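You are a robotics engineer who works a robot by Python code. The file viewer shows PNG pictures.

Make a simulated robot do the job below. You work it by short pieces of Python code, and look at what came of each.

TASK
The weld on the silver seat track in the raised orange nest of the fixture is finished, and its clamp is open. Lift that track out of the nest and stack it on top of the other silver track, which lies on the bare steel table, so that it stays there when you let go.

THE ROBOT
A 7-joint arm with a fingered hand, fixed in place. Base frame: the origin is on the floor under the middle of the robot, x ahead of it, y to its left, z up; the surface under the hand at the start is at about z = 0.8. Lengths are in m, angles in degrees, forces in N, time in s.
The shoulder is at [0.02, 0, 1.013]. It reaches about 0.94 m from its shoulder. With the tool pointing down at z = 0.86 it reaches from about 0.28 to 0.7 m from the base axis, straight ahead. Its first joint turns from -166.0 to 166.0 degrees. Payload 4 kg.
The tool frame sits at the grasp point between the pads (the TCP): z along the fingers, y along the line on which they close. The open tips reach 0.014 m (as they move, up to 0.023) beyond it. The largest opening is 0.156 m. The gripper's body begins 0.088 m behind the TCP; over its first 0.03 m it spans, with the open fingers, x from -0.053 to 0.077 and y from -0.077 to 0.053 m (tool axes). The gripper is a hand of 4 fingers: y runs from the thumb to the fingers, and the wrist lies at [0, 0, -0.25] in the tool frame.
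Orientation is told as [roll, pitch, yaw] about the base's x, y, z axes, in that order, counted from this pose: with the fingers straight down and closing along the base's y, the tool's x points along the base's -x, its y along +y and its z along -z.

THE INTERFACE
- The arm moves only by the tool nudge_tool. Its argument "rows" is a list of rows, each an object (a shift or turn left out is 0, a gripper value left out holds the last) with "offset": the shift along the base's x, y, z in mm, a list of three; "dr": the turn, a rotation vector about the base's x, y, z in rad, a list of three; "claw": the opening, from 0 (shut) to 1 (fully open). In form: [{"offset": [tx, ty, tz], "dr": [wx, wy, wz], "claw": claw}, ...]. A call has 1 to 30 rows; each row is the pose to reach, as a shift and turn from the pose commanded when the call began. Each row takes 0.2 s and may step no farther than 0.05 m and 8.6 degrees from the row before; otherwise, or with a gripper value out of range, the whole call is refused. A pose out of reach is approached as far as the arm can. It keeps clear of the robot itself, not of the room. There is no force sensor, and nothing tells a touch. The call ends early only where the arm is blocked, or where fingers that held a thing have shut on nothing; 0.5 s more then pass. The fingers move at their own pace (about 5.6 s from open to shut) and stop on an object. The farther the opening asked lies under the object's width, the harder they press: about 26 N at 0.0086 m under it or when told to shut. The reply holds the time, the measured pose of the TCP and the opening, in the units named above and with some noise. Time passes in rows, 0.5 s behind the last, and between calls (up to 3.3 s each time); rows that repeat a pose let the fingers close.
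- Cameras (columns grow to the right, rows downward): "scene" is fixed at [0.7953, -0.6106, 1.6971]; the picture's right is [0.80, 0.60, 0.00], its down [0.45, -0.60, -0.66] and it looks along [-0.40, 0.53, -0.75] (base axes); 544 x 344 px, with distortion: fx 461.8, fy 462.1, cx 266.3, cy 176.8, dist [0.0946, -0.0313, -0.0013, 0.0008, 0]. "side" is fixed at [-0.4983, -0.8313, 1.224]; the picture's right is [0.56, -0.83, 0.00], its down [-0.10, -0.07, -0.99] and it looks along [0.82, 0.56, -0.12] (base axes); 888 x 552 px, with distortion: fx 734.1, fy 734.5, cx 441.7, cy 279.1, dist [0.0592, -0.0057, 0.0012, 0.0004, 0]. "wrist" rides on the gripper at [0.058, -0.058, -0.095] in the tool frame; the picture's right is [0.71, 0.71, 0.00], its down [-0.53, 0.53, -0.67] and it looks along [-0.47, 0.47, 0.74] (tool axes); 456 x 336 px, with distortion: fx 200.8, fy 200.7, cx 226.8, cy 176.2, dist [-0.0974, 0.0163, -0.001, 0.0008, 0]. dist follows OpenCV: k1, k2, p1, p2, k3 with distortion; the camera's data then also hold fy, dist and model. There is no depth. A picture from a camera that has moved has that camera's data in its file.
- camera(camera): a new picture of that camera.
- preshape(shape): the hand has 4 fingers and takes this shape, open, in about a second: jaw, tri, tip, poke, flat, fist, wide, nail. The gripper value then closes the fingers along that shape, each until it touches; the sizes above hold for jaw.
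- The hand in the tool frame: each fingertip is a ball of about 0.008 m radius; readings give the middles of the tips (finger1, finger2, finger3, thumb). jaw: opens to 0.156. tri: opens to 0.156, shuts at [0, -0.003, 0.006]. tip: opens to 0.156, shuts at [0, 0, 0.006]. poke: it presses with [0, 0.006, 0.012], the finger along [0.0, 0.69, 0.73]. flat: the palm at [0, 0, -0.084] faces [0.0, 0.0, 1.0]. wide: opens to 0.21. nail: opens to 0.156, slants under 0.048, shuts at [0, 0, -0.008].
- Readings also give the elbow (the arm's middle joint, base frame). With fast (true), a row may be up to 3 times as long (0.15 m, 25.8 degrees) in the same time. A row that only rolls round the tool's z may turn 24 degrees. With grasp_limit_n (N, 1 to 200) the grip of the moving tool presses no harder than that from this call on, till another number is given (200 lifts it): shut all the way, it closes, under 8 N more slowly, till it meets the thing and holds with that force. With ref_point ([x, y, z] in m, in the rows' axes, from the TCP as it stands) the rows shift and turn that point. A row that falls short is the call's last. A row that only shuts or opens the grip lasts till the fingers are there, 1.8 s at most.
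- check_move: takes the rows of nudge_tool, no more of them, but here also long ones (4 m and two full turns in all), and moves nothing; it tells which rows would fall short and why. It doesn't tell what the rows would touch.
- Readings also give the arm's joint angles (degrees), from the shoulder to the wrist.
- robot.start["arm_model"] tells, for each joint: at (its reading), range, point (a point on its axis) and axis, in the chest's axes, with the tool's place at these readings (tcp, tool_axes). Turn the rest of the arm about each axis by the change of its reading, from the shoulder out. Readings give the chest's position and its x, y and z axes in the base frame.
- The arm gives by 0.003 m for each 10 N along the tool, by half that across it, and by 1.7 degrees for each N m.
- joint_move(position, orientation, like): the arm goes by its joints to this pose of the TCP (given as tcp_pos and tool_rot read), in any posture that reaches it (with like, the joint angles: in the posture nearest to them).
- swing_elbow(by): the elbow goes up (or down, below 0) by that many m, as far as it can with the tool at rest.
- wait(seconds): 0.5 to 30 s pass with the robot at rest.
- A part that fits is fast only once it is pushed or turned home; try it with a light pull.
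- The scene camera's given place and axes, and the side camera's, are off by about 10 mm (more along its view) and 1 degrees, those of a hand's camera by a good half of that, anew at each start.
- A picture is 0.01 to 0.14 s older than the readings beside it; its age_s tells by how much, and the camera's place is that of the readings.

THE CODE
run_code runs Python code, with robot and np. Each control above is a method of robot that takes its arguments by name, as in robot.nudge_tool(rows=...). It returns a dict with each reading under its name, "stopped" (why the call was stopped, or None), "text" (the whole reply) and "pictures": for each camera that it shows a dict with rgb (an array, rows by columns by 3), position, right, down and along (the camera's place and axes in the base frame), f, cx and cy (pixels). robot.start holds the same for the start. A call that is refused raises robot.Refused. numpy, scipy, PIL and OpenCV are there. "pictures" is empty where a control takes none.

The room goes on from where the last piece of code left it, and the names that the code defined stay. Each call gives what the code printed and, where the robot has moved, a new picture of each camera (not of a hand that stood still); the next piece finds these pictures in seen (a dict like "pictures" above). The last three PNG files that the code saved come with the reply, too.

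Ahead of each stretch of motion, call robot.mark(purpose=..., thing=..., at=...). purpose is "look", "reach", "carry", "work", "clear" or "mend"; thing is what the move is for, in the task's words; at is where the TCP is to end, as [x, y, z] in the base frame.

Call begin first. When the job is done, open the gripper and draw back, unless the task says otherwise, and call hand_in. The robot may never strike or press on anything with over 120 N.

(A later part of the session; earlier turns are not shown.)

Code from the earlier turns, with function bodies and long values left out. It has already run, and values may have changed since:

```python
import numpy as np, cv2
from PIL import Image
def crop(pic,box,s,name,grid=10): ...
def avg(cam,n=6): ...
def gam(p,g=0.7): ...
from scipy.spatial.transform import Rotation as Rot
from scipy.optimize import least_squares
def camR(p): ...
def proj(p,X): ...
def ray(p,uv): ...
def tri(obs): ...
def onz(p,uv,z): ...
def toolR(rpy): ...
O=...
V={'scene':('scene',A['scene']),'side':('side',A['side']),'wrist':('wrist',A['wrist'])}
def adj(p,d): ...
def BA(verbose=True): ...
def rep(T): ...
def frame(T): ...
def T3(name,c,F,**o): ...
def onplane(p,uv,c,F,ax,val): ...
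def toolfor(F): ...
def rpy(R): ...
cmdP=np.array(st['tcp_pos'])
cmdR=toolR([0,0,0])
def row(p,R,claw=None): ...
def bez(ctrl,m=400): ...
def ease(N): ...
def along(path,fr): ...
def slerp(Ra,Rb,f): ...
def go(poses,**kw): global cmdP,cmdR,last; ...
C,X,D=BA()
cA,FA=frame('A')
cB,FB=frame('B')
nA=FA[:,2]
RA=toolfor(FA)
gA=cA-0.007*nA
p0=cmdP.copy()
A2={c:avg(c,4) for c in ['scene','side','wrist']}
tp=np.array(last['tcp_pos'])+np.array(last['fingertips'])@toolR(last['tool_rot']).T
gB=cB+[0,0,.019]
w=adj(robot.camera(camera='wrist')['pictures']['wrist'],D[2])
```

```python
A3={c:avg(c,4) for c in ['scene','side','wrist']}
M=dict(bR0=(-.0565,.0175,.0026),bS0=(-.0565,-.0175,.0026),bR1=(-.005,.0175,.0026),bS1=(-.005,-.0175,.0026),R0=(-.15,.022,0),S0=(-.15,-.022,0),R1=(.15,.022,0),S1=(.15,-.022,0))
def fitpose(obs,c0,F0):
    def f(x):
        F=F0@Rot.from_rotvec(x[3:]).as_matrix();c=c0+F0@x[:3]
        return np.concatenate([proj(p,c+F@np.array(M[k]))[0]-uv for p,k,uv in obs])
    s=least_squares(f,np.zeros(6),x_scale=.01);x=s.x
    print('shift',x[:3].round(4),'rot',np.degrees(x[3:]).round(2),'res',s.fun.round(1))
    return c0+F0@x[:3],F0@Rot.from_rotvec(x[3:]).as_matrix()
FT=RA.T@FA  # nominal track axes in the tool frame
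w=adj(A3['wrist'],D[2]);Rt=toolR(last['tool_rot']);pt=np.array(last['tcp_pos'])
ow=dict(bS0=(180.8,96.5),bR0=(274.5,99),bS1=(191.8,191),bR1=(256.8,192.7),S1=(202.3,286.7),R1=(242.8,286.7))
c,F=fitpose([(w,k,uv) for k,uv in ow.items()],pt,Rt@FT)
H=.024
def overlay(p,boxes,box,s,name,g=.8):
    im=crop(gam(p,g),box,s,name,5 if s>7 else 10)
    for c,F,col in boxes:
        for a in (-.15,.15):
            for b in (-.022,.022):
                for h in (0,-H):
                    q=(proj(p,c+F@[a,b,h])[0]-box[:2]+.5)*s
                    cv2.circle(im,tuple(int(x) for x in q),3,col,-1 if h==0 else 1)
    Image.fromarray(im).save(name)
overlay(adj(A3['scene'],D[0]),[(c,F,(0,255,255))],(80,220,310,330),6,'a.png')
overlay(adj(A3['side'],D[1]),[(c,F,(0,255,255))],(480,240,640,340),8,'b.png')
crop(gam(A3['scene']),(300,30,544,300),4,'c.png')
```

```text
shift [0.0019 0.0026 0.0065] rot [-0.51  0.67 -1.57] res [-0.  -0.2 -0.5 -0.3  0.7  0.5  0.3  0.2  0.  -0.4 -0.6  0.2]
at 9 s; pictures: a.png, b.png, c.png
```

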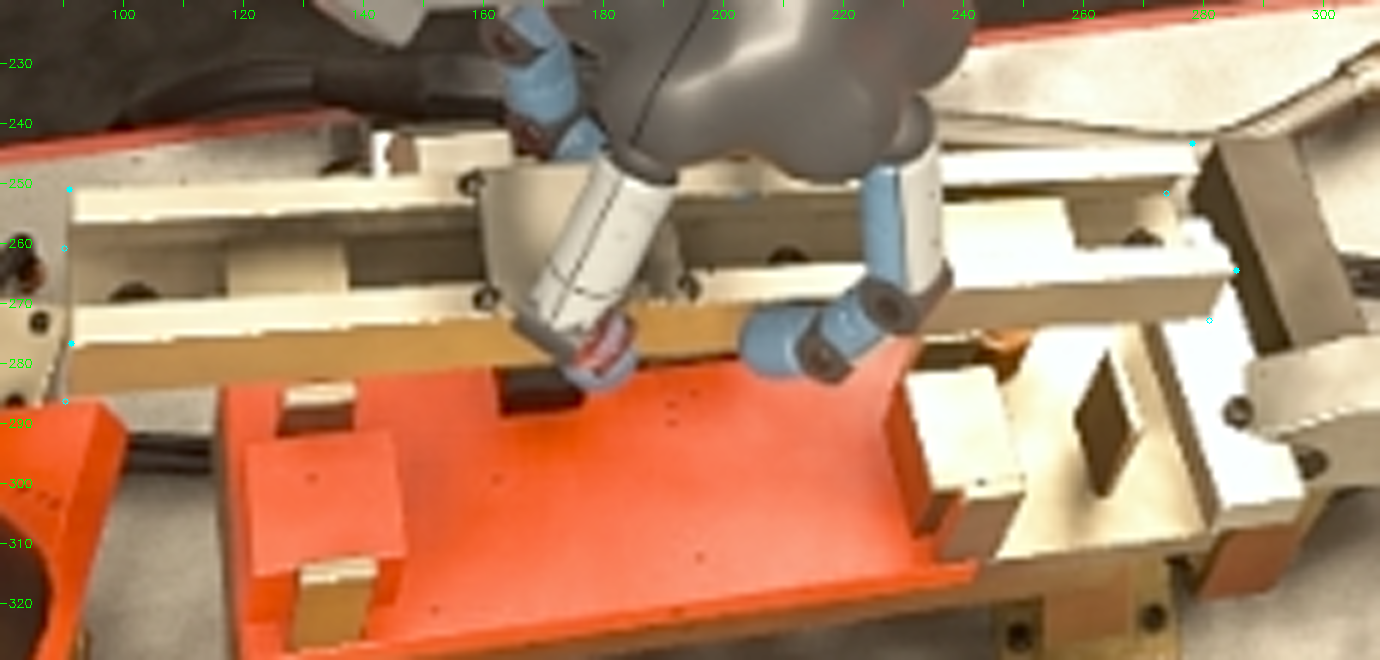

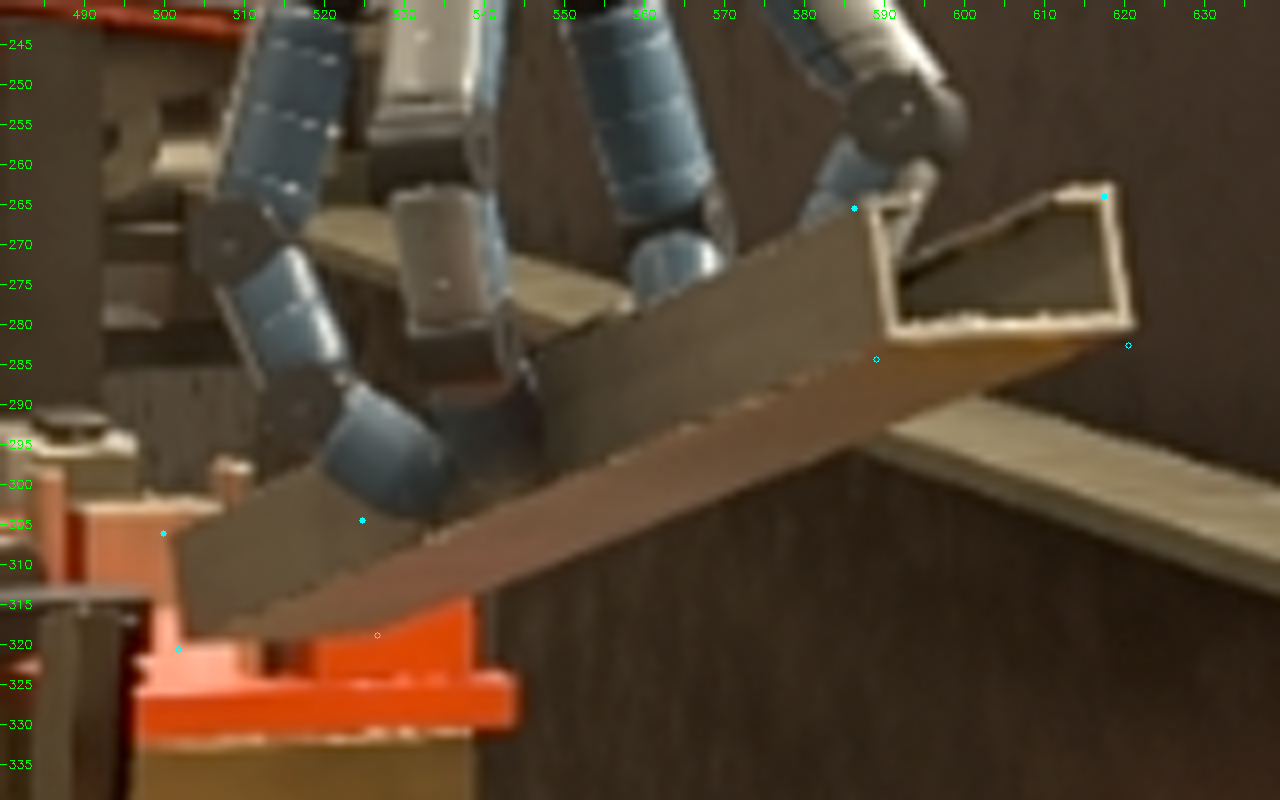

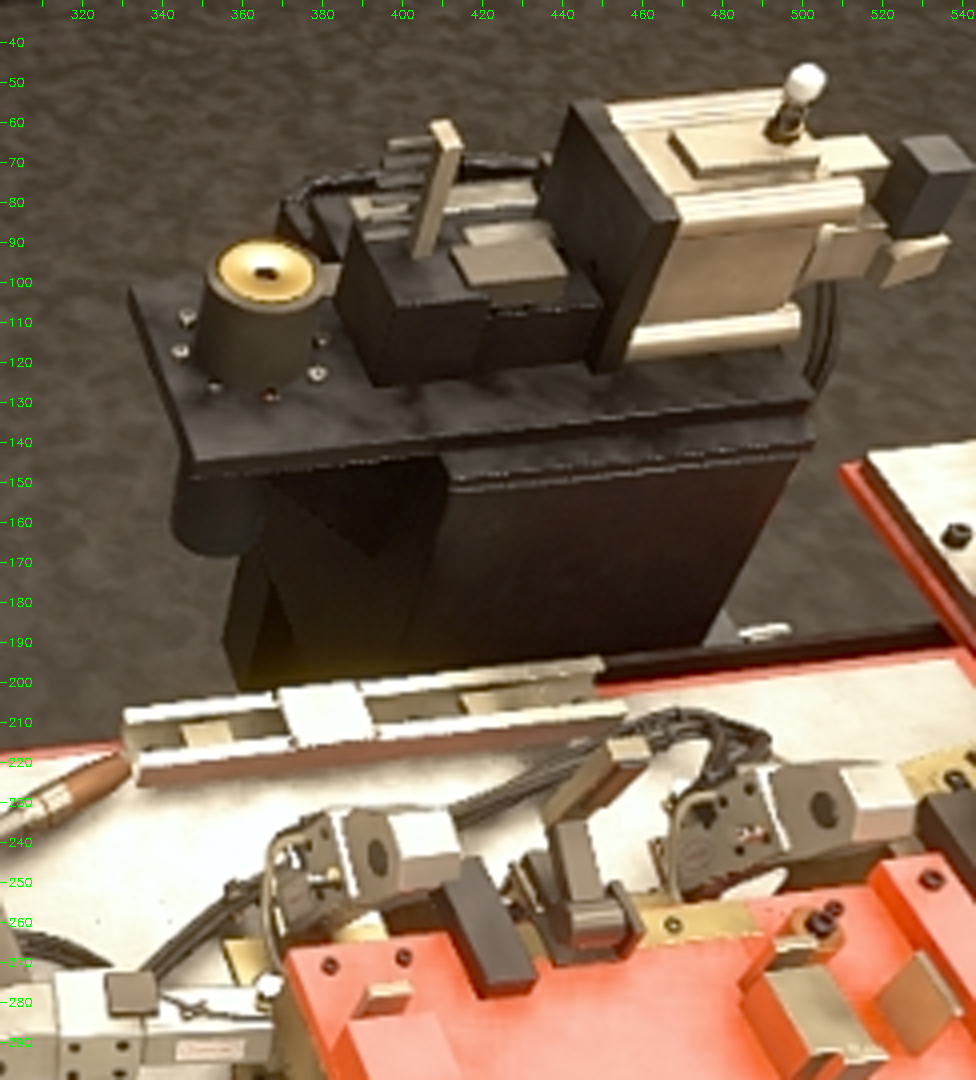

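```python
crop(gam(A3['side'],.55),(180,230,480,450),5,'a.png')
T3('brass disc',cB,FB,scene=(366,98),side=(251,313),wrist=(340,269))
```

```text
brass disc [0.453 0.254 1.   ] local [-0.036  0.204  0.176] [[0.3, 0.5], [0.4, -0.3], [0.8, -0.0]]
at 9 s; pictures: a.png
```

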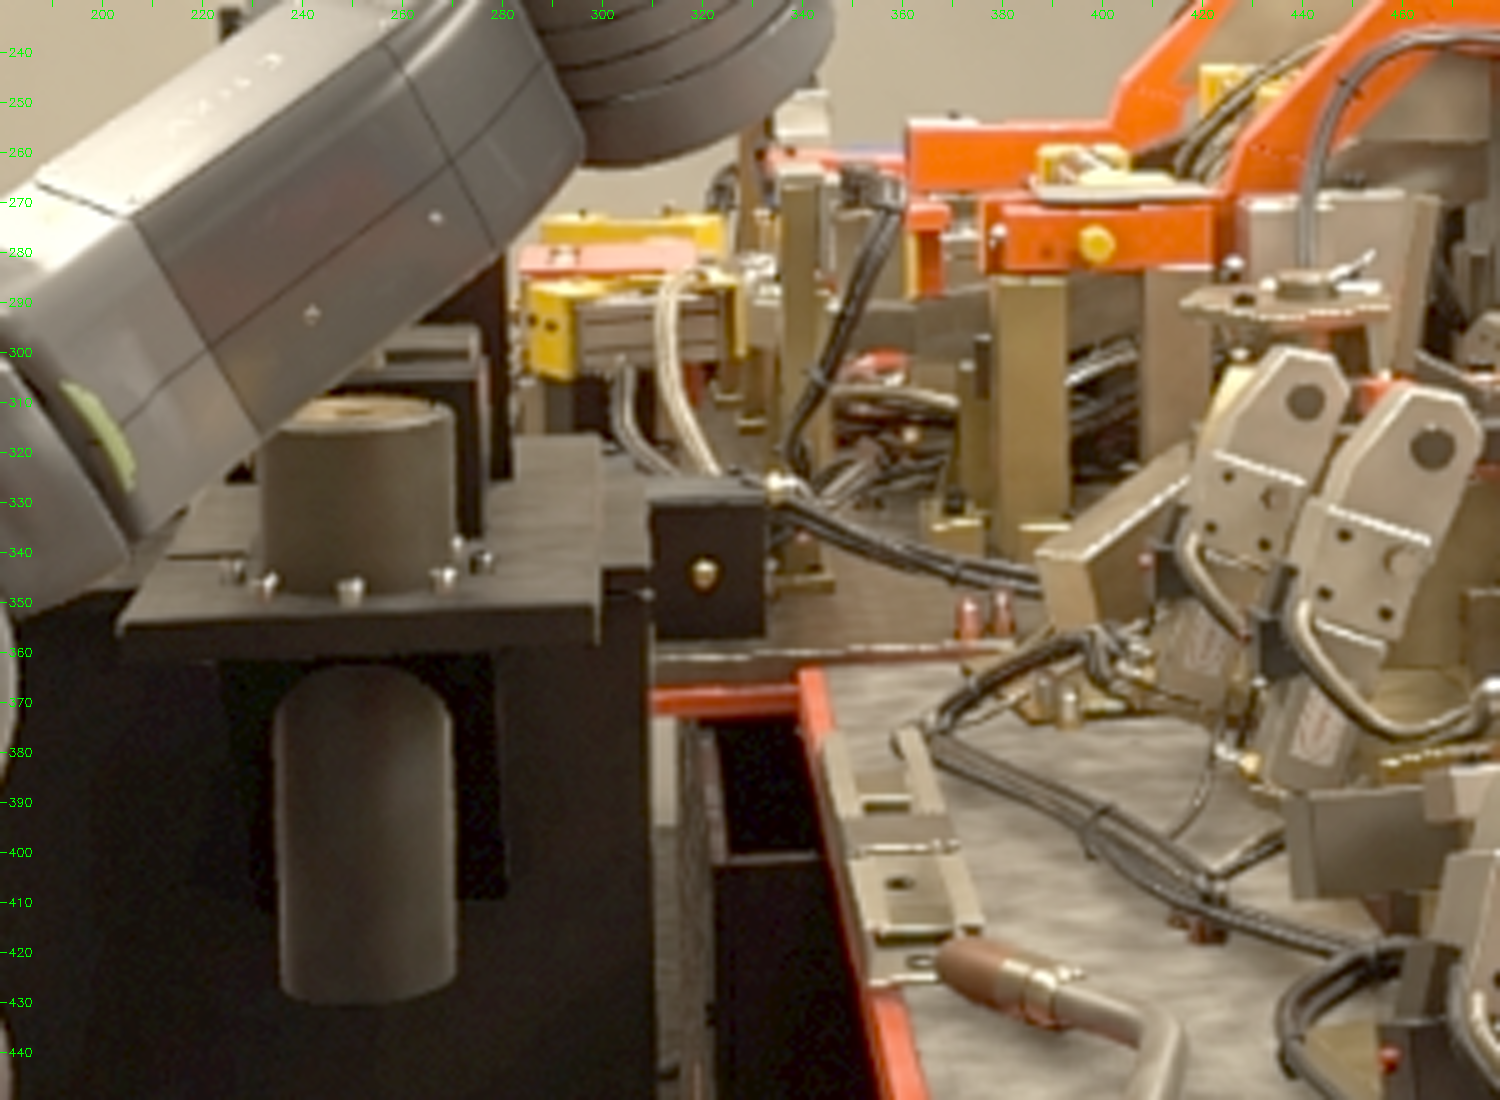

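```python
V['w3']=('wrist',A3['wrist'])
O['CR0']=dict(scene=(91.3,250.8),side=(587.8,263.7));O['CS0']=dict(scene=(91.5,276.5),side=(618.7,262.2))
O['CR1']=dict(scene=(278.2,243),side=(500.5,306.5),w3=ow['R1']);O['CS1']=dict(scene=(285.3,264.3),w3=ow['S1'])
O['cR0']=dict(scene=(158,250.3),w3=ow['bR0']);O['cS0']=dict(scene=(160.3,269.3),w3=ow['bS0']);O['cS1']=dict(scene=(194.2,267),w3=ow['bS1'])
C,X,D=BA(False);rep('B');rep('C');print(D.round(4))
cB,FB=frame('B')
obs=[(C[v],k[1:] if k[0]=='C' else 'b'+k[1:],uv) for k in ['CR0','CS0','CR1','CS1','cR0','cS0','cS1'] for v,uv in O[k].items()]
c,F=fitpose(obs,pt,Rt@FT)
cT=Rt.T@(c-pt);FTm=Rt.T@F
print('H',onplane(C['side'],(590.3,282),c,F,0,-.15),onplane(C['side'],(621.3,280.5),c,F,0,-.15))
H=.022
ob=[X['clamp']+[0,0,.005],np.array([.706,-.065,1.01]),np.array([.453,.254,1.0])]
ob.append(T3('bar',cB,FB,scene=(411,62.5),side=(248,265)))
ob.append(T3('plate corner',cB,FB,scene=(348,145),side=(299,350.5)))
ob.append(T3('clamp2',cB,FB,scene=(456.5,216.5),side=(428,303)))
yb=np.arctan2(FB[1,0],FB[0,0]);FBl=Rot.from_euler('z',yb).as_matrix()
RB=FBl@FTm.T
gB=cB+[0,0,H+.003]-RB@cT
print(rpy(RB),gB)
L=lambda s,v,z: np.r_[(gB+FBl@[s,v,0])[:2],z]
N=20;fr=ease(N)
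pts=along(bez([cmdP,L(-.44,-.24,1.16),L(-.2,-.02,1.15),L(0,0,1.08),gB+[0,0,.04]]),fr)
poses=[(p,slerp(cmdR,RB,min(1,f/.5))) for p,f in zip(pts,fr)]
pp=cmdP
for p,R in poses:
    cc=p+R@cT;FF=R@FTm;ds=[]
    for o in ob:
        l=(o-cc)@FF+[0,0,H/2];ds.append(np.linalg.norm(np.maximum(abs(l)-[.15,.022,H/2],0)))
    print(p.round(3),np.linalg.norm(p-pp).round(3),np.round(ds,3));pp=p
print(robot.check_move(rows=[row(*p) for p in poses])['text'])
```

```text
B c [0.6234 0.1361 0.8242] L 0.3005 W 0.0442 0.0432 yaw 45.21 slope -0.04
C c [ 0.4745 -0.3655  1.0905] L 0.2994 W 0.0436 0.0443 yaw 52.23 slope -18.15
[[-0.0011 -0.0093 -0.014  -0.0069 -0.0062 -0.0013]
 [ 0.0079  0.0065  0.0086 -0.0104  0.0023  0.0021]
 [ 0.0032 -0.0071  0.0091 -0.0073  0.0101  0.0062]]
shift [0.0016 0.0025 0.007 ] rot [-0.    0.97 -1.4 ] res [-0.4 -0.2 -1.   0.8 -0.2 -0.  -0.7  1.1 -0.2  0.1 -0.5 -0.2 -0.2  0.
  0.1  0.2  0.4 -0.9 -0.7 -1.2 -0.5 -0.2 -0.4 -0.9 -1.  -0.1 -0.2 -0.6
  0.4  0.8]
H [-0.15    0.0205 -0.0224] [-0.15   -0.0229 -0.0223]
bar [0.512 0.329 1.084] local [0.0586 0.2153 0.2595] [[-0.0, 0.2], [-0.2, -0.2]]
plate corner [0.473 0.15  0.936] local [-0.0956  0.1164  0.1115] [[-0.0, 0.1], [-0.1, -0.1]]
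clamp2 [0.76  0.053 0.995] local [ 0.0372 -0.1554  0.1708] [[0.3, -3.6], [2.5, 2.1]]
[ 0.6792293  -0.69417107  1.60810929] [0.62417521 0.1332783  0.84221553]
[ 0.475 -0.364  1.092] 0.012 [0.066 0.235 0.5   0.565 0.407 0.362]
[ 0.478 -0.35   1.105] 0.019 [0.066 0.226 0.489 0.551 0.398 0.352]
[ 0.481 -0.328  1.115] 0.025 [0.066 0.21  0.47  0.529 0.382 0.335]
[ 0.485 -0.299  1.123] 0.03 [0.069 0.188 0.446 0.501 0.361 0.313]
[ 0.49  -0.265  1.128] 0.035 [0.073 0.165 0.417 0.469 0.337 0.286]
[ 0.497 -0.227  1.13 ] 0.038 [0.077 0.142 0.386 0.433 0.312 0.256]
[ 0.505 -0.187  1.13 ] 0.041 [0.078 0.125 0.354 0.396 0.287 0.225]
[ 0.514 -0.144  1.126] 0.044 [0.077 0.117 0.324 0.358 0.265 0.194]
[ 0.526 -0.101  1.119] 0.045 [0.096 0.123 0.296 0.321 0.248 0.166]
[ 0.538 -0.058  1.109] 0.046 [0.13  0.134 0.272 0.287 0.231 0.143]
[ 0.552 -0.016  1.095] 0.046 [0.17  0.142 0.249 0.256 0.207 0.124]
[0.566 0.022 1.076] 0.045 [0.209 0.15  0.228 0.232 0.182 0.117]
[0.581 0.056 1.053] 0.044 [0.246 0.157 0.209 0.218 0.156 0.118]
[0.595 0.085 1.026] 0.041 [0.278 0.165 0.196 0.213 0.132 0.121]
[0.606 0.106 0.996] 0.038 [0.305 0.172 0.189 0.215 0.111 0.127]
[0.615 0.12  0.966] 0.035 [0.327 0.179 0.187 0.225 0.098 0.132]
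[0.62  0.128 0.937] 0.03 [0.344 0.189 0.191 0.239 0.095 0.142]
[0.623 0.132 0.913] 0.025 [0.357 0.199 0.199 0.253 0.096 0.153]
[0.624 0.133 0.894] 0.019 [0.366 0.209 0.207 0.266 0.101 0.163]
[0.624 0.133 0.882] 0.012 [0.371 0.215 0.213 0.274 0.105 0.17 ]
every row is in reach
fingertips at the last pose, as now bent (base frame): [[0.591, 0.14, 0.879], [0.618, 0.168, 0.878], [0.655, 0.13, 0.879], [0.625, 0.099, 0.878]]
at 9 s; pictures: scene, wrist, side
```

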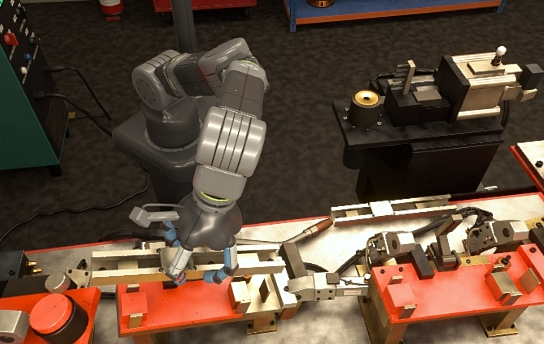

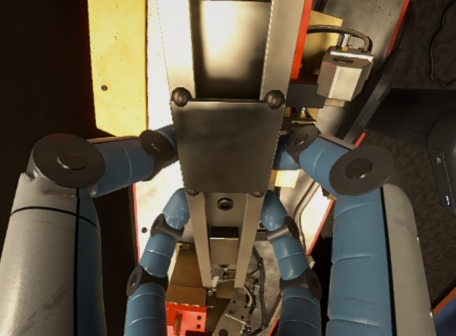

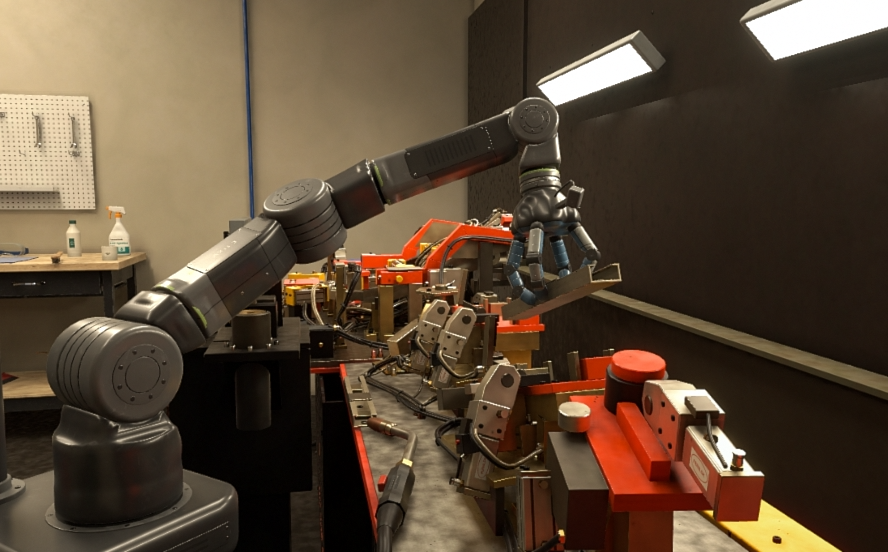

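```python
N=23;fr=ease(N)
pts=along(bez([cmdP,L(-.44,-.24,1.16),L(-.2,-.02,1.15),L(0,0,1.08),gB+[0,0,.045]]),fr)
poses=[(p,slerp(cmdR,RB,min(1,f/.5))) for p,f in zip(pts,fr)]
robot.mark(purpose='carry',thing='silver seat track, onto the other silver track',at=gB.tolist())
r=go(poses)
```

```text
t: 14.5
tcp_pos: [0.6247, 0.1346, 0.8874]
tool_rot: [0.4, -0.6, 1.7]
width: 0.0579
shape: jaw
fingertips: [[0.0336, 0.0072, 0.0043], [0.0038, 0.0349, 0.0056], [-0.0314, -0.0043, 0.0032], [0.0001, -0.035, 0.0052]]
joint angles: [-45.2, 68.0, -76.9, 62.5, -114.7, -88.8, 73.7]
elbow: [0.2615, 0.1902, 1.1302]
joints allow a turn about the tool's z of: [100.0, -260.0]
chest position: [0.0001, -0.0003, 1.0135]
chest axes: [[1.0, 0.0, -0.0001], [0.0, 1.0, 0.0], [0.0001, 0.0, 1.0]] 
stopped: None 
cmd [0.6242 0.1333 0.8872] [ 0.7 -0.7  1.6]
at 14 s; pictures: scene, wrist, side
```

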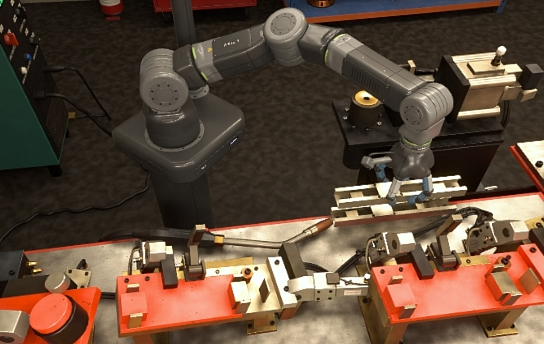

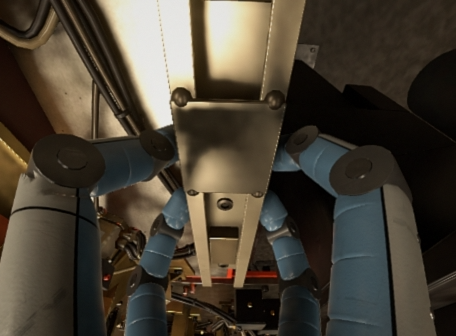

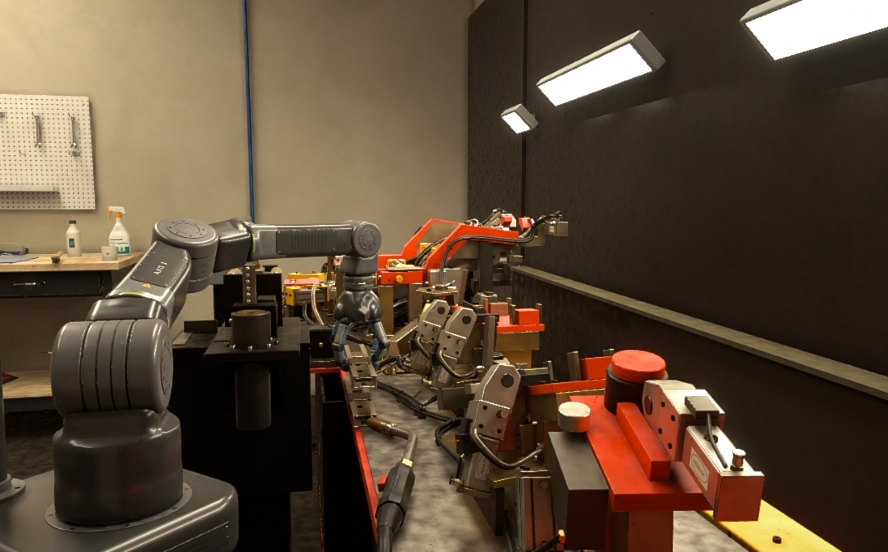

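```python
A4={c:avg(c,6) for c in ['scene','side','wrist']}
Rt=toolR(last['tool_rot']);pt=np.array(last['tcp_pos'])
c=pt+Rt@cT;F=Rt@FTm
overlay(adj(A4['scene'],D[0]),[(c,F,(0,255,255)),(cB,FB,(255,0,255))],(325,165,475,235),10,'a.png',1)
overlay(adj(A4['side'],D[1]),[(c,F,(0,255,255)),(cB,FB,(255,0,255))],(320,330,400,435),11,'b.png')
overlay(adj(A4['wrist'],D[2]),[(c,F,(0,255,255)),(cB,FB,(255,0,255))],(110,60,350,310),4,'c.png')
for k in ['R0','S0','R1','S1']: print(k,proj(C['scene'],c+F@M[k]).round(1),proj(C['side'],c+F@M[k]).round(1))
```

```text
R0 [[333.9 187.8]] [[351.8 376.3]]
S0 [[338.7 202.4]] [[376.  375.2]]
R1 [[458.2 174.4]] [[342.8 345.1]]
S1 [[466.5 188.4]] [[362.7 344.3]]
at 14 s; pictures: a.png, b.png, c.png
```

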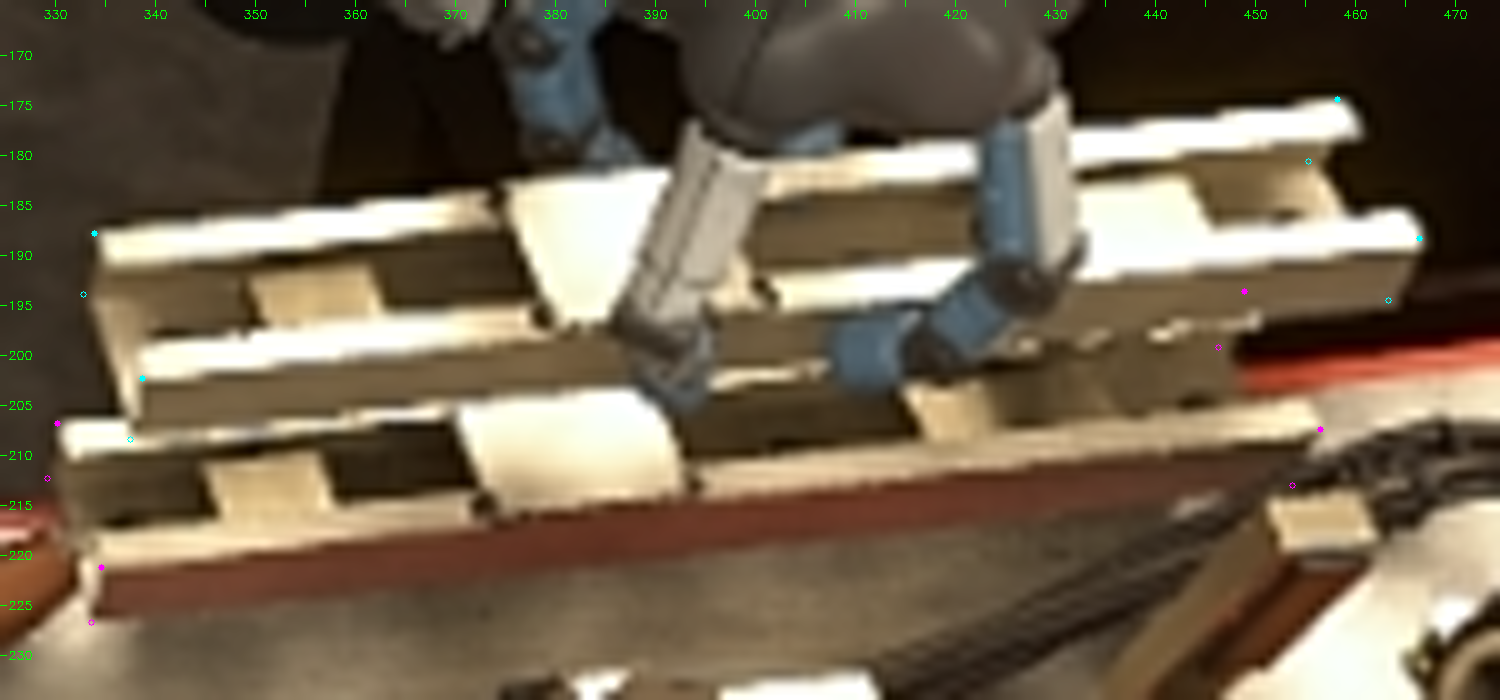

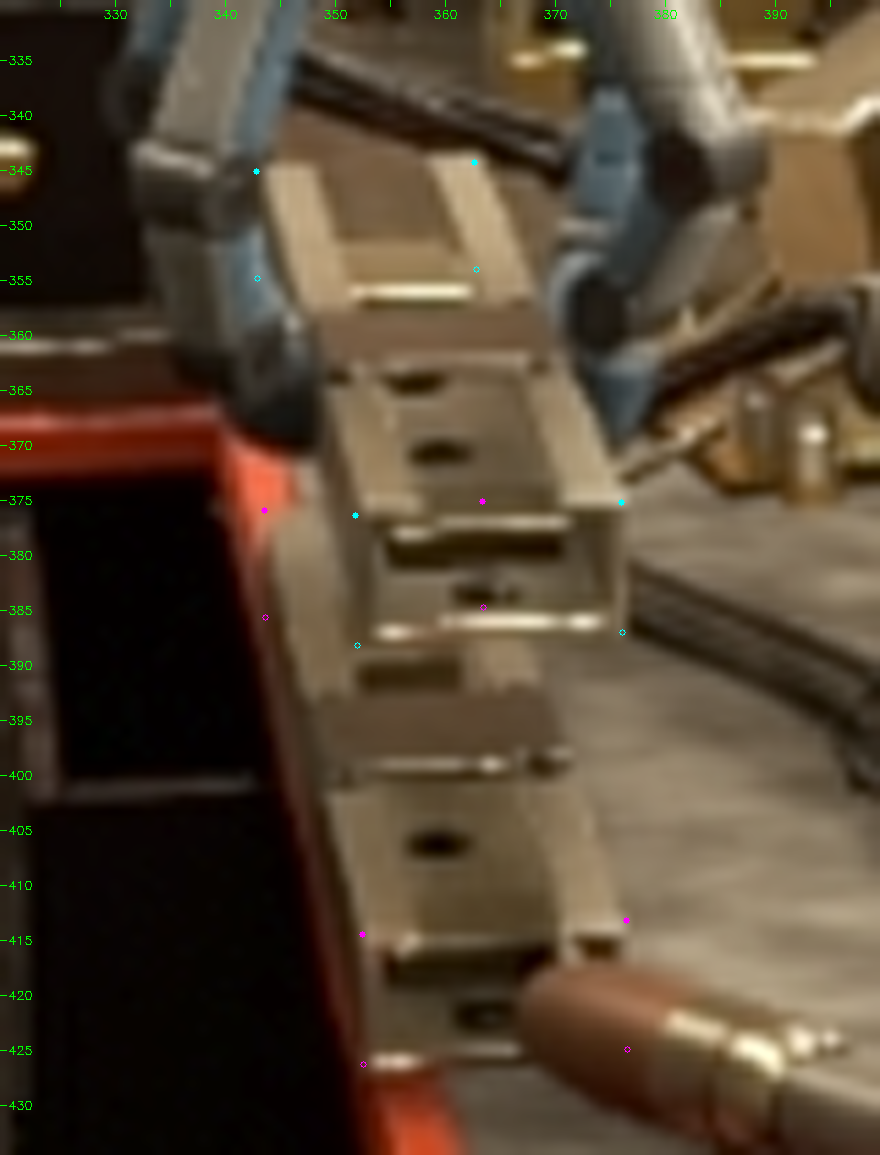

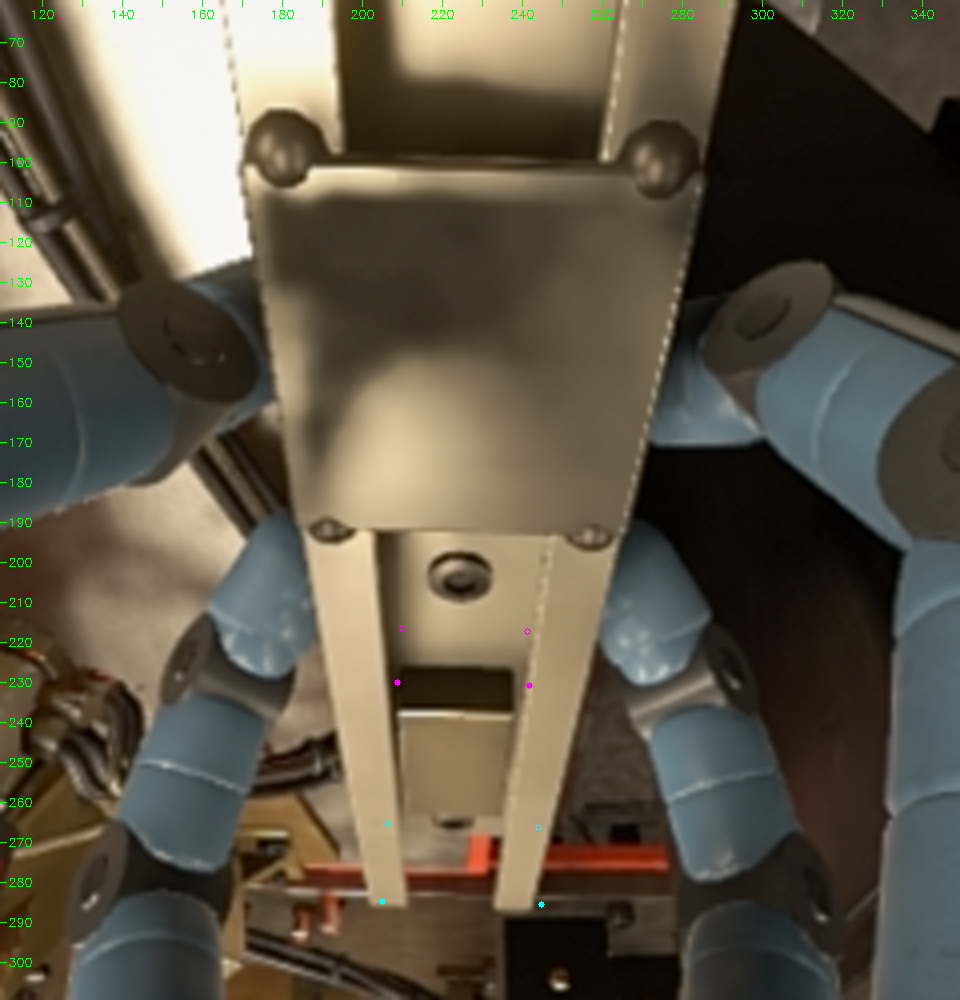

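```python
o4=[(C['scene'],k,uv) for k,uv in dict(R0=(334.3,187.5),S0=(338.8,202.4),R1=(459,174),S1=(467,188.7)).items()]+[(C['side'],k,uv) for k,uv in dict(R0=(352.2,376),S0=(376.2,375),R1=(343.3,344.3),S1=(362.8,343.4)).items()]
c4,F4=fitpose(o4,cB,FBl)
oB=[(C[v],k,O['B'+k][v]) for v in ['scene','side'] for k in ['R0','S0','R1','S1']]
cB2,FB2=fitpose(oB,cB,FBl)
d=c4-cB2;print('rel',d@FBl)
tgt=cmdP-d+[0,0,H+.003-.0015]
print(tgt,tgt-cmdP)
assert np.linalg.norm(d[:2])<.004 and .065<d[2]<.076
robot.mark(purpose='carry',thing='silver seat track, onto the other silver track',at=tgt.tolist())
p0=cmdP.copy()
r=go([(np.r_[(p0+min(1,f*1.5)*(tgt-p0))[:2],p0[2]+f*(tgt-p0)[2]],RB) for f in [.12,.33,.55,.73,.85,.92,.965,1]])
A5={c:avg(c,6) for c in ['scene','side','wrist']}
Rt=toolR(last['tool_rot']);pt=np.array(last['tcp_pos'])
c=pt+Rt@cT;F=Rt@FTm
overlay(adj(A5['scene'],D[0]),[(c,F,(0,255,255)),(cB,FB,(255,0,255))],(325,165,475,235),10,'a.png',1)
overlay(adj(A5['side'],D[1]),[(c,F,(0,255,255)),(cB,FB,(255,0,255))],(320,345,400,435),11,'b.png')
overlay(adj(A5['wrist'],D[2]),[],(110,60,350,310),4,'c.png')
```

```text
shift [ 0.0018 -0.0001  0.0712] rot [ 0.53  0.04 -0.03] res [-0.1  0.2  0.1  0.  -0.1  0.2  0.  -0.4 -0.2 -0.1 -0.   0.  -0.1 -0.1
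  0.3  0.2]
shift [ 0.0001 -0.     -0.    ] rot [ 0.79  0.1  -0.01] res [-0.2  0.   0.4 -0.2 -0.2  0.1  0.1  0.3 -0.2  0.1  0.2 -0.  -0.5 -0.3
  0.4  0.1]
rel [ 1.68483144e-03 -7.46085487e-05  7.12643704e-02]
[0.62293526 0.13213518 0.83945116] [-0.00123996 -0.00114312 -0.04776437]
t: 16.8
tcp_pos: [0.6243, 0.1331, 0.8426]
tool_rot: [0.4, -0.7, 1.7]
width: 0.0579
shape: jaw
fingertips: [[0.0336, 0.0072, 0.0043], [0.0038, 0.0349, 0.0056], [-0.0314, -0.0043, 0.0032], [0.0001, -0.035, 0.0052]]
joint angles: [-46.3, 71.7, -76.3, 65.7, -111.6, -85.1, 71.9]
elbow: [0.2636, 0.2, 1.1098]
joints allow a turn about the tool's z of: [100.0, -260.0]
chest position: [-0.0, -0.0003, 1.0135]
chest axes: [[1.0, 0.0, 0.0], [0.0, 1.0, 0.0], [0.0, 0.0, 1.0]] 
stopped: None 
cmd [0.6229 0.1321 0.8395] [ 0.7 -0.7  1.6]
at 17 s; pictures: scene, wrist, side, a.png, b.png, c.png
```

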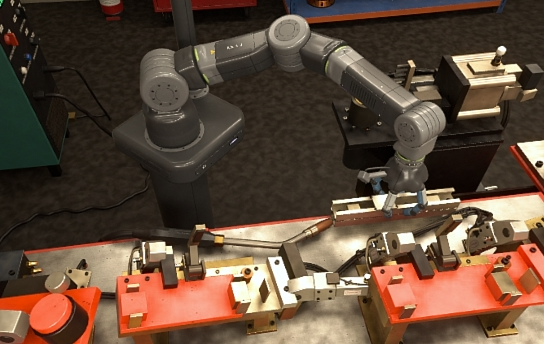

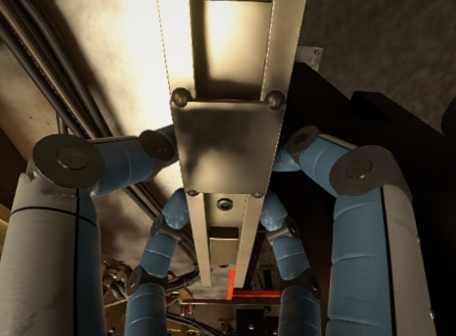

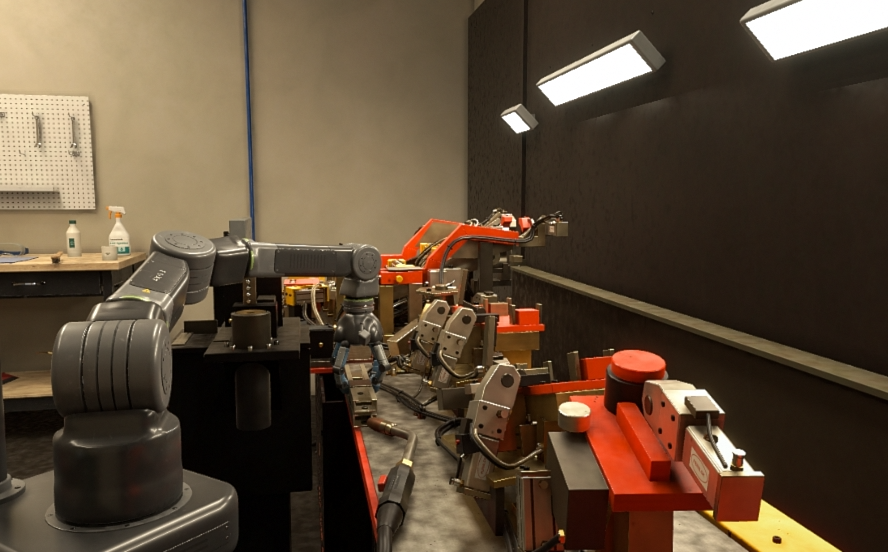

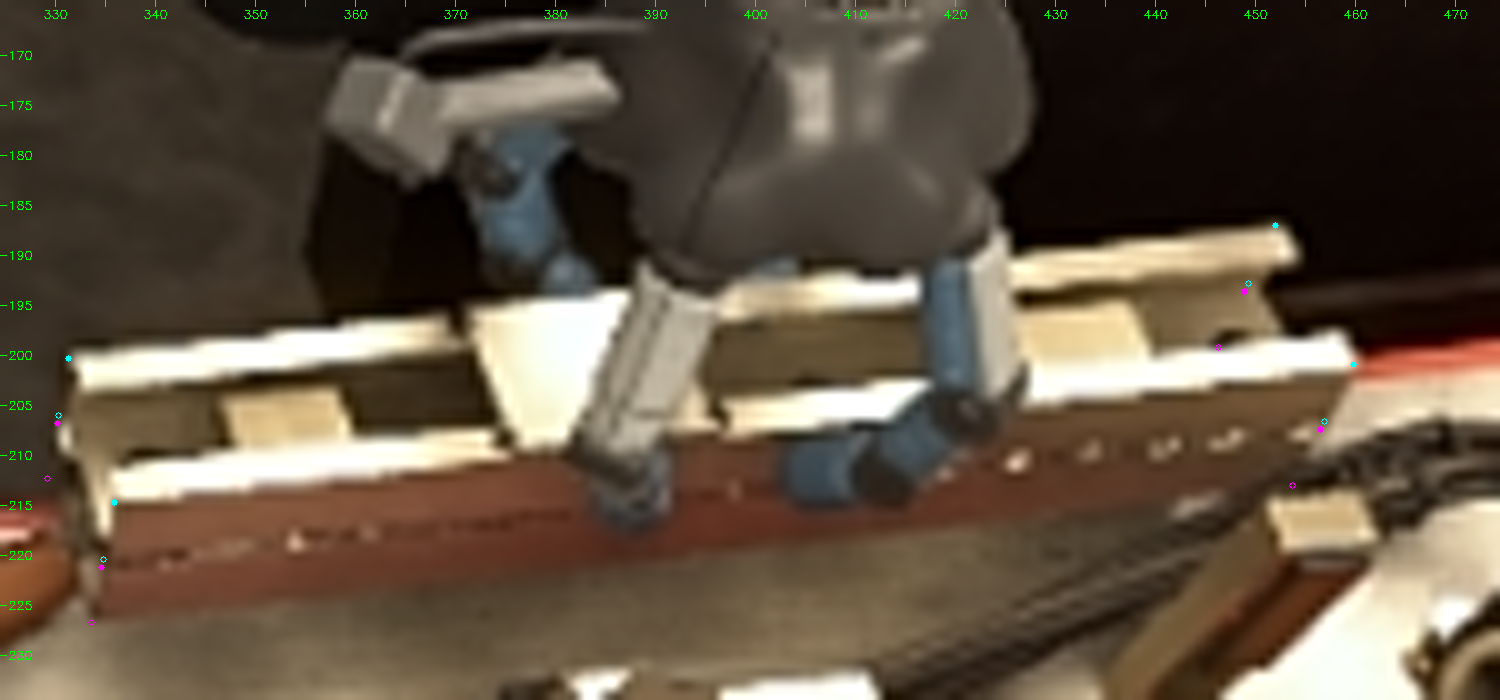

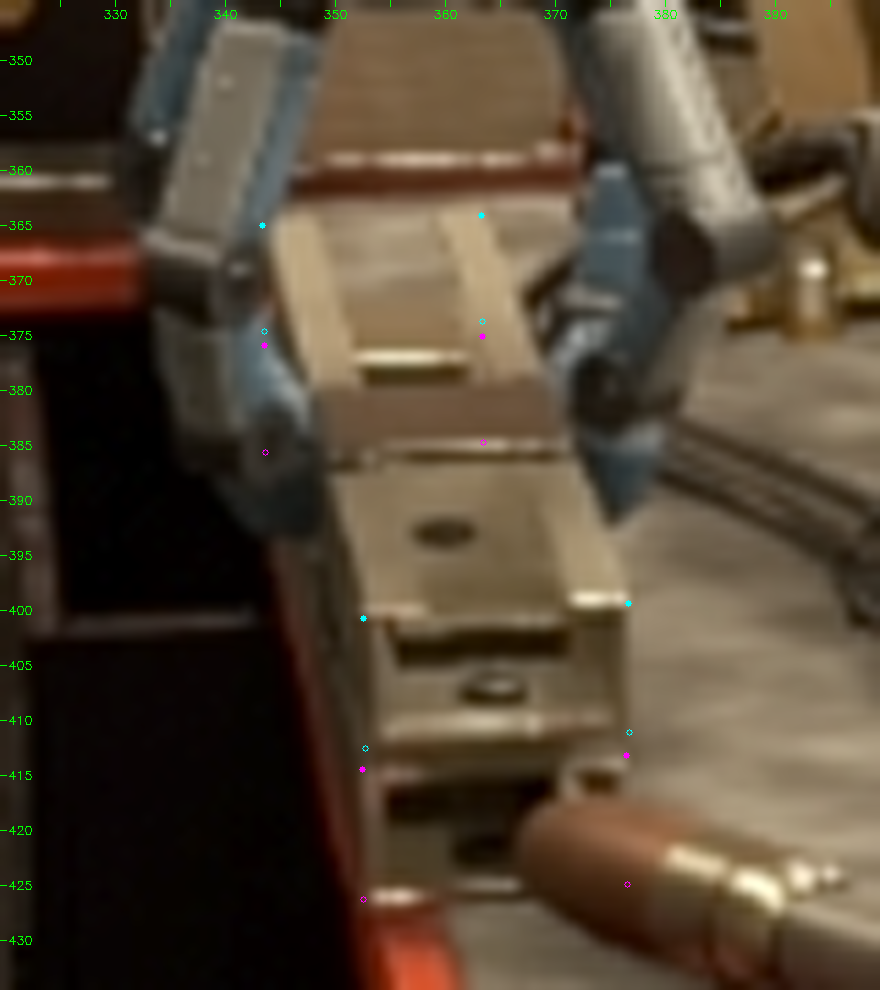

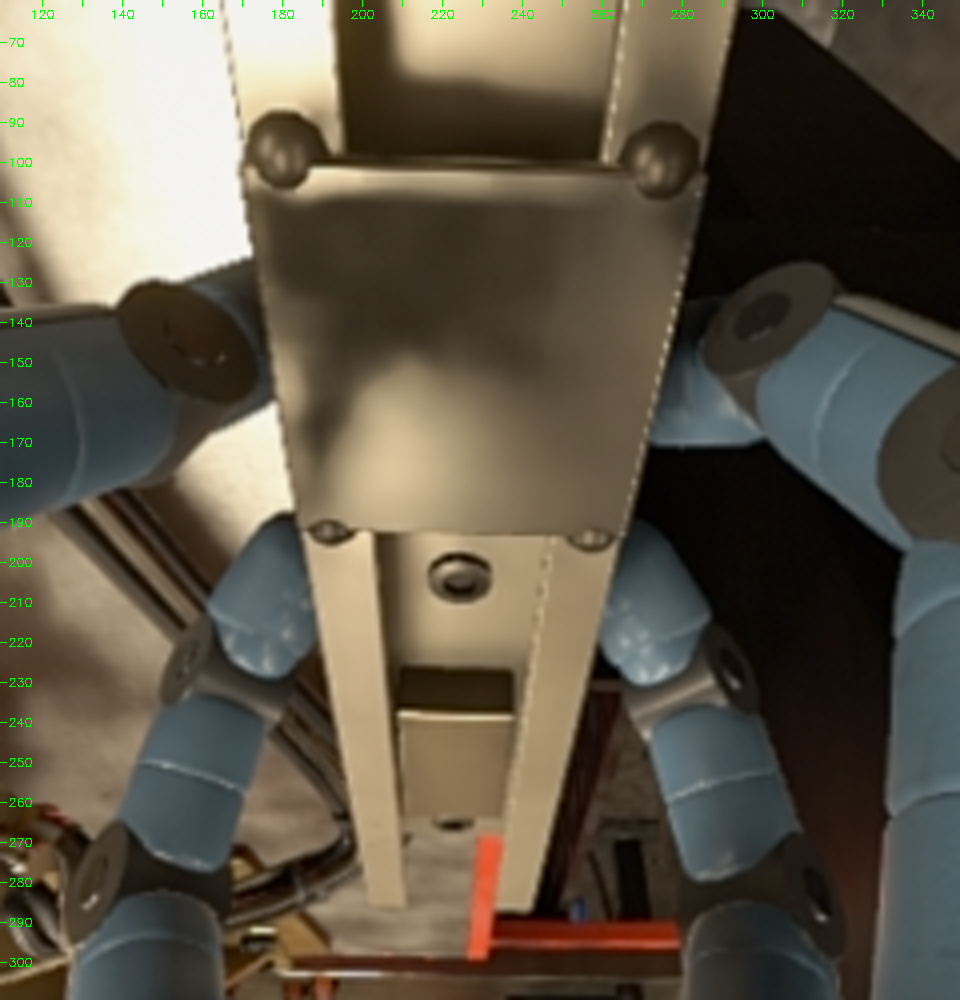

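```python
top=cmdP+[0,0,.16]
robot.mark(purpose='clear',thing='stacked silver seat track',at=top.tolist())
r=go([(cmdP.copy(),RB,0.62)])
if r['width']>0.085:
    p0=cmdP.copy()
    r=go([(p0+f*(top-p0),RB) for f in ease(8)])
A6={c:avg(c,6) for c in ['scene','side','wrist']}
cS=cB+[0,0,H+.003]
overlay(adj(A6['scene'],D[0]),[(cS,FBl,(0,255,255)),(cB,FB,(255,0,255))],(325,165,475,235),10,'a.png',1)
overlay(adj(A6['side'],D[1]),[(cS,FBl,(0,255,255)),(cB,FB,(255,0,255))],(320,345,400,435),11,'b.png')
```

```text
t: 18.2
tcp_pos: [0.624, 0.1332, 0.8386]
tool_rot: [0.4, -0.6, 1.7]
width: 0.096
shape: jaw
fingertips: [[0.0557, 0.0008, 0.0056], [-0.0003, 0.0562, 0.0067], [-0.0561, -0.0003, 0.0061], [-0.0003, -0.0557, 0.0059]]
joint angles: [-46.3, 71.9, -76.1, 65.9, -111.5, -84.9, 71.8]
elbow: [0.263, 0.1995, 1.1051]
joints allow a turn about the tool's z of: [100.0, -260.0]
chest position: [-0.0, -0.0003, 1.0135]
chest axes: [[1.0, 0.0, 0.0], [0.0, 1.0, 0.0], [0.0, 0.0, 1.0]] 
stopped: None 
cmd [0.6229 0.1321 0.8395] [ 0.7 -0.7  1.6]
t: 20.4
tcp_pos: [0.6224, 0.1328, 1.0002]
tool_rot: [0.4, -0.7, 1.7]
width: 0.0959
shape: jaw
fingertips: [[0.0561, 0.0, 0.006], [-0.0003, 0.0562, 0.0067], [-0.0561, -0.0003, 0.0061], [-0.0003, -0.0557, 0.0059]]
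joint angles: [-40.0, 61.7, -80.4, 49.4, -117.1, -100.8, 78.7]
elbow: [0.263, 0.1563, 1.1623]
joints allow a turn about the tool's z of: [90.0, -260.0]
chest position: [-0.0, -0.0003, 1.0135]
chest axes: [[1.0, 0.0, 0.0], [0.0, 1.0, 0.0], [0.0, 0.0, 1.0]] 
stopped: None 
cmd [0.6229 0.1321 0.9995] [ 0.7 -0.7  1.6]
at 20 s; pictures: scene, wrist, side, a.png, b.png
```

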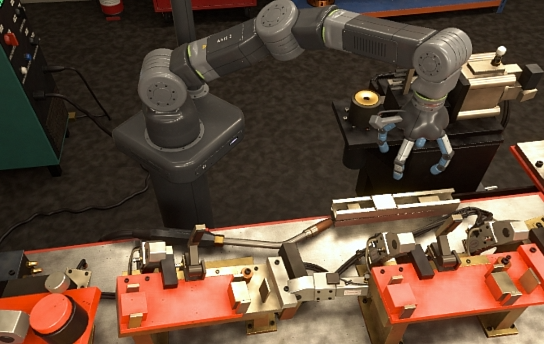

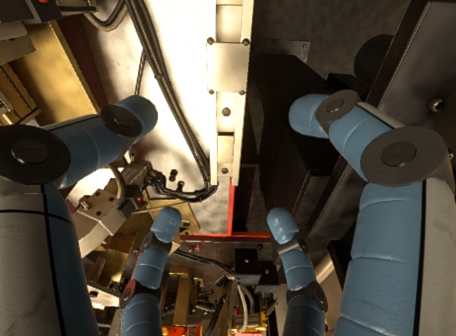

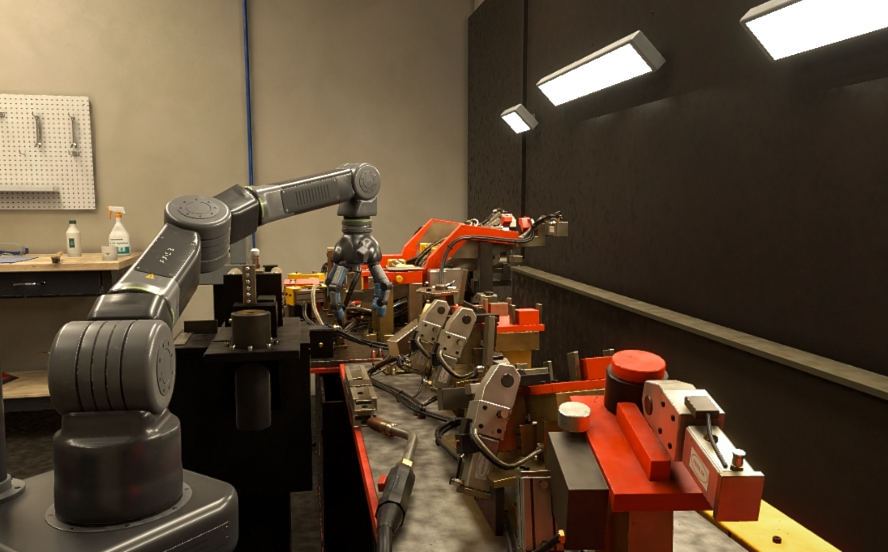

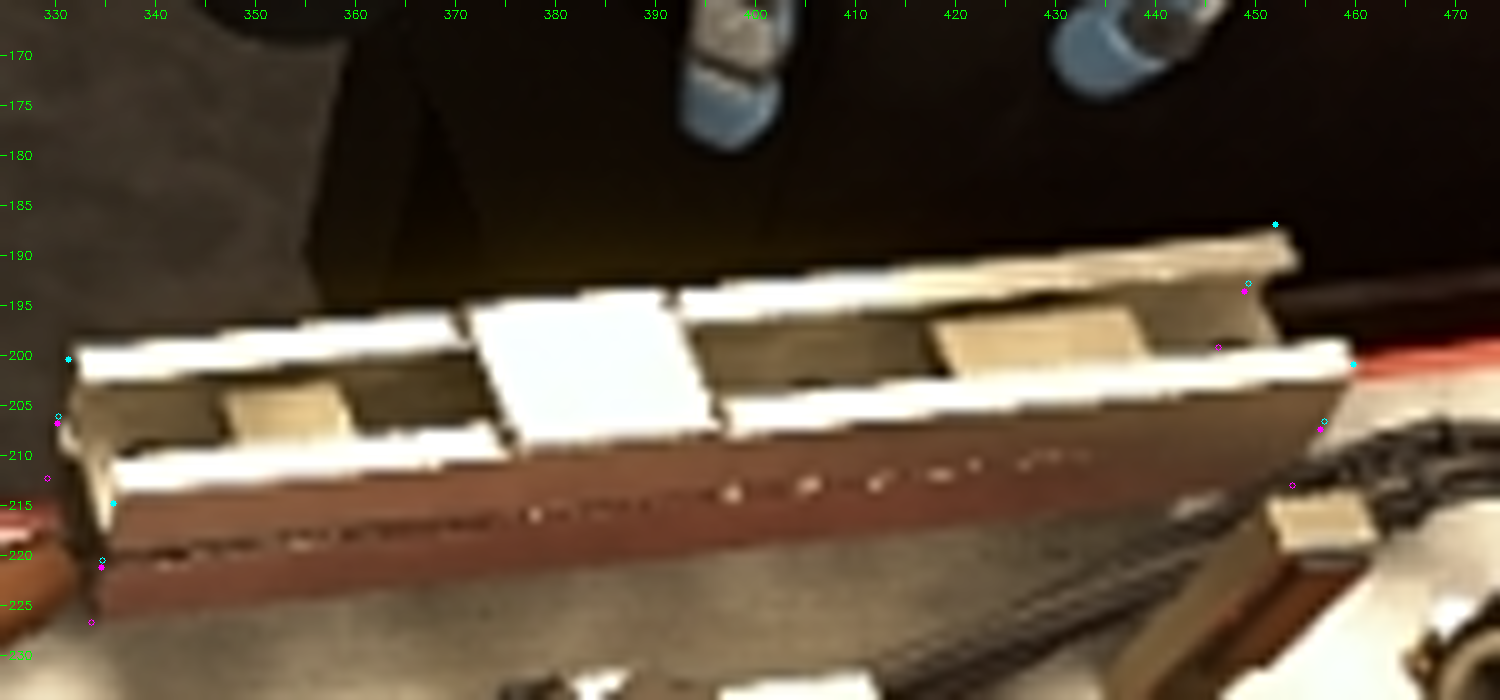

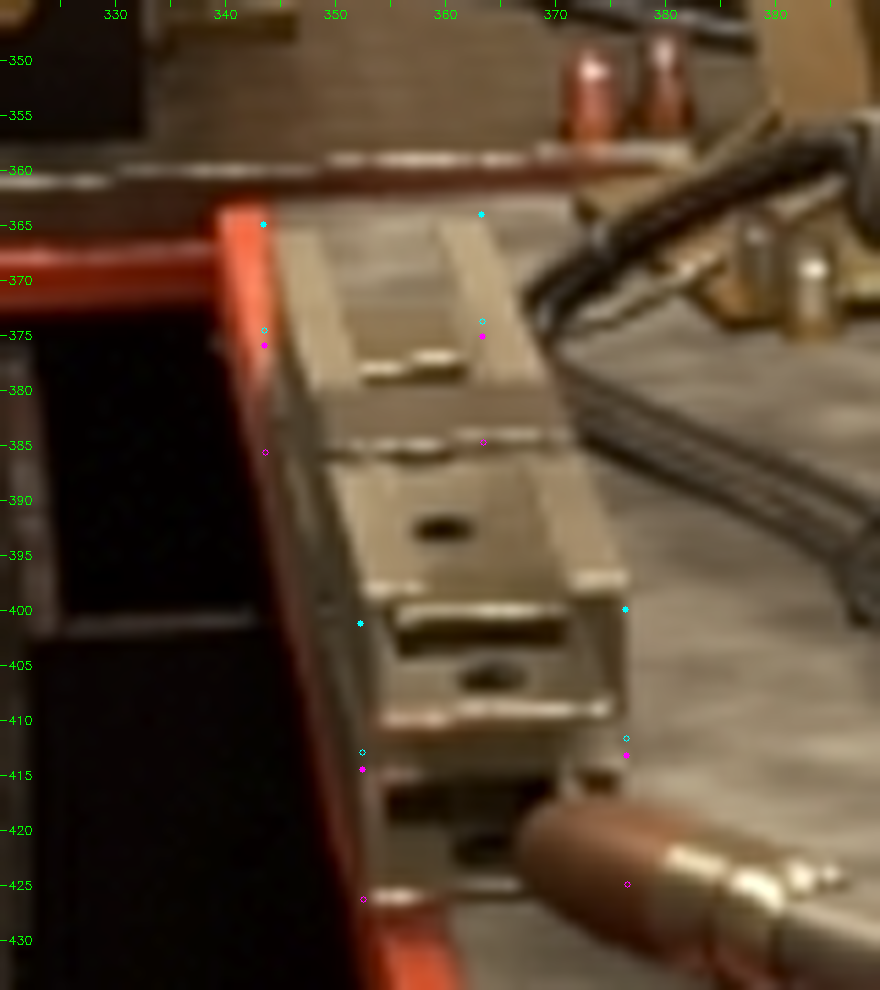

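Request:
hand_in()

```text
Handed in.
```

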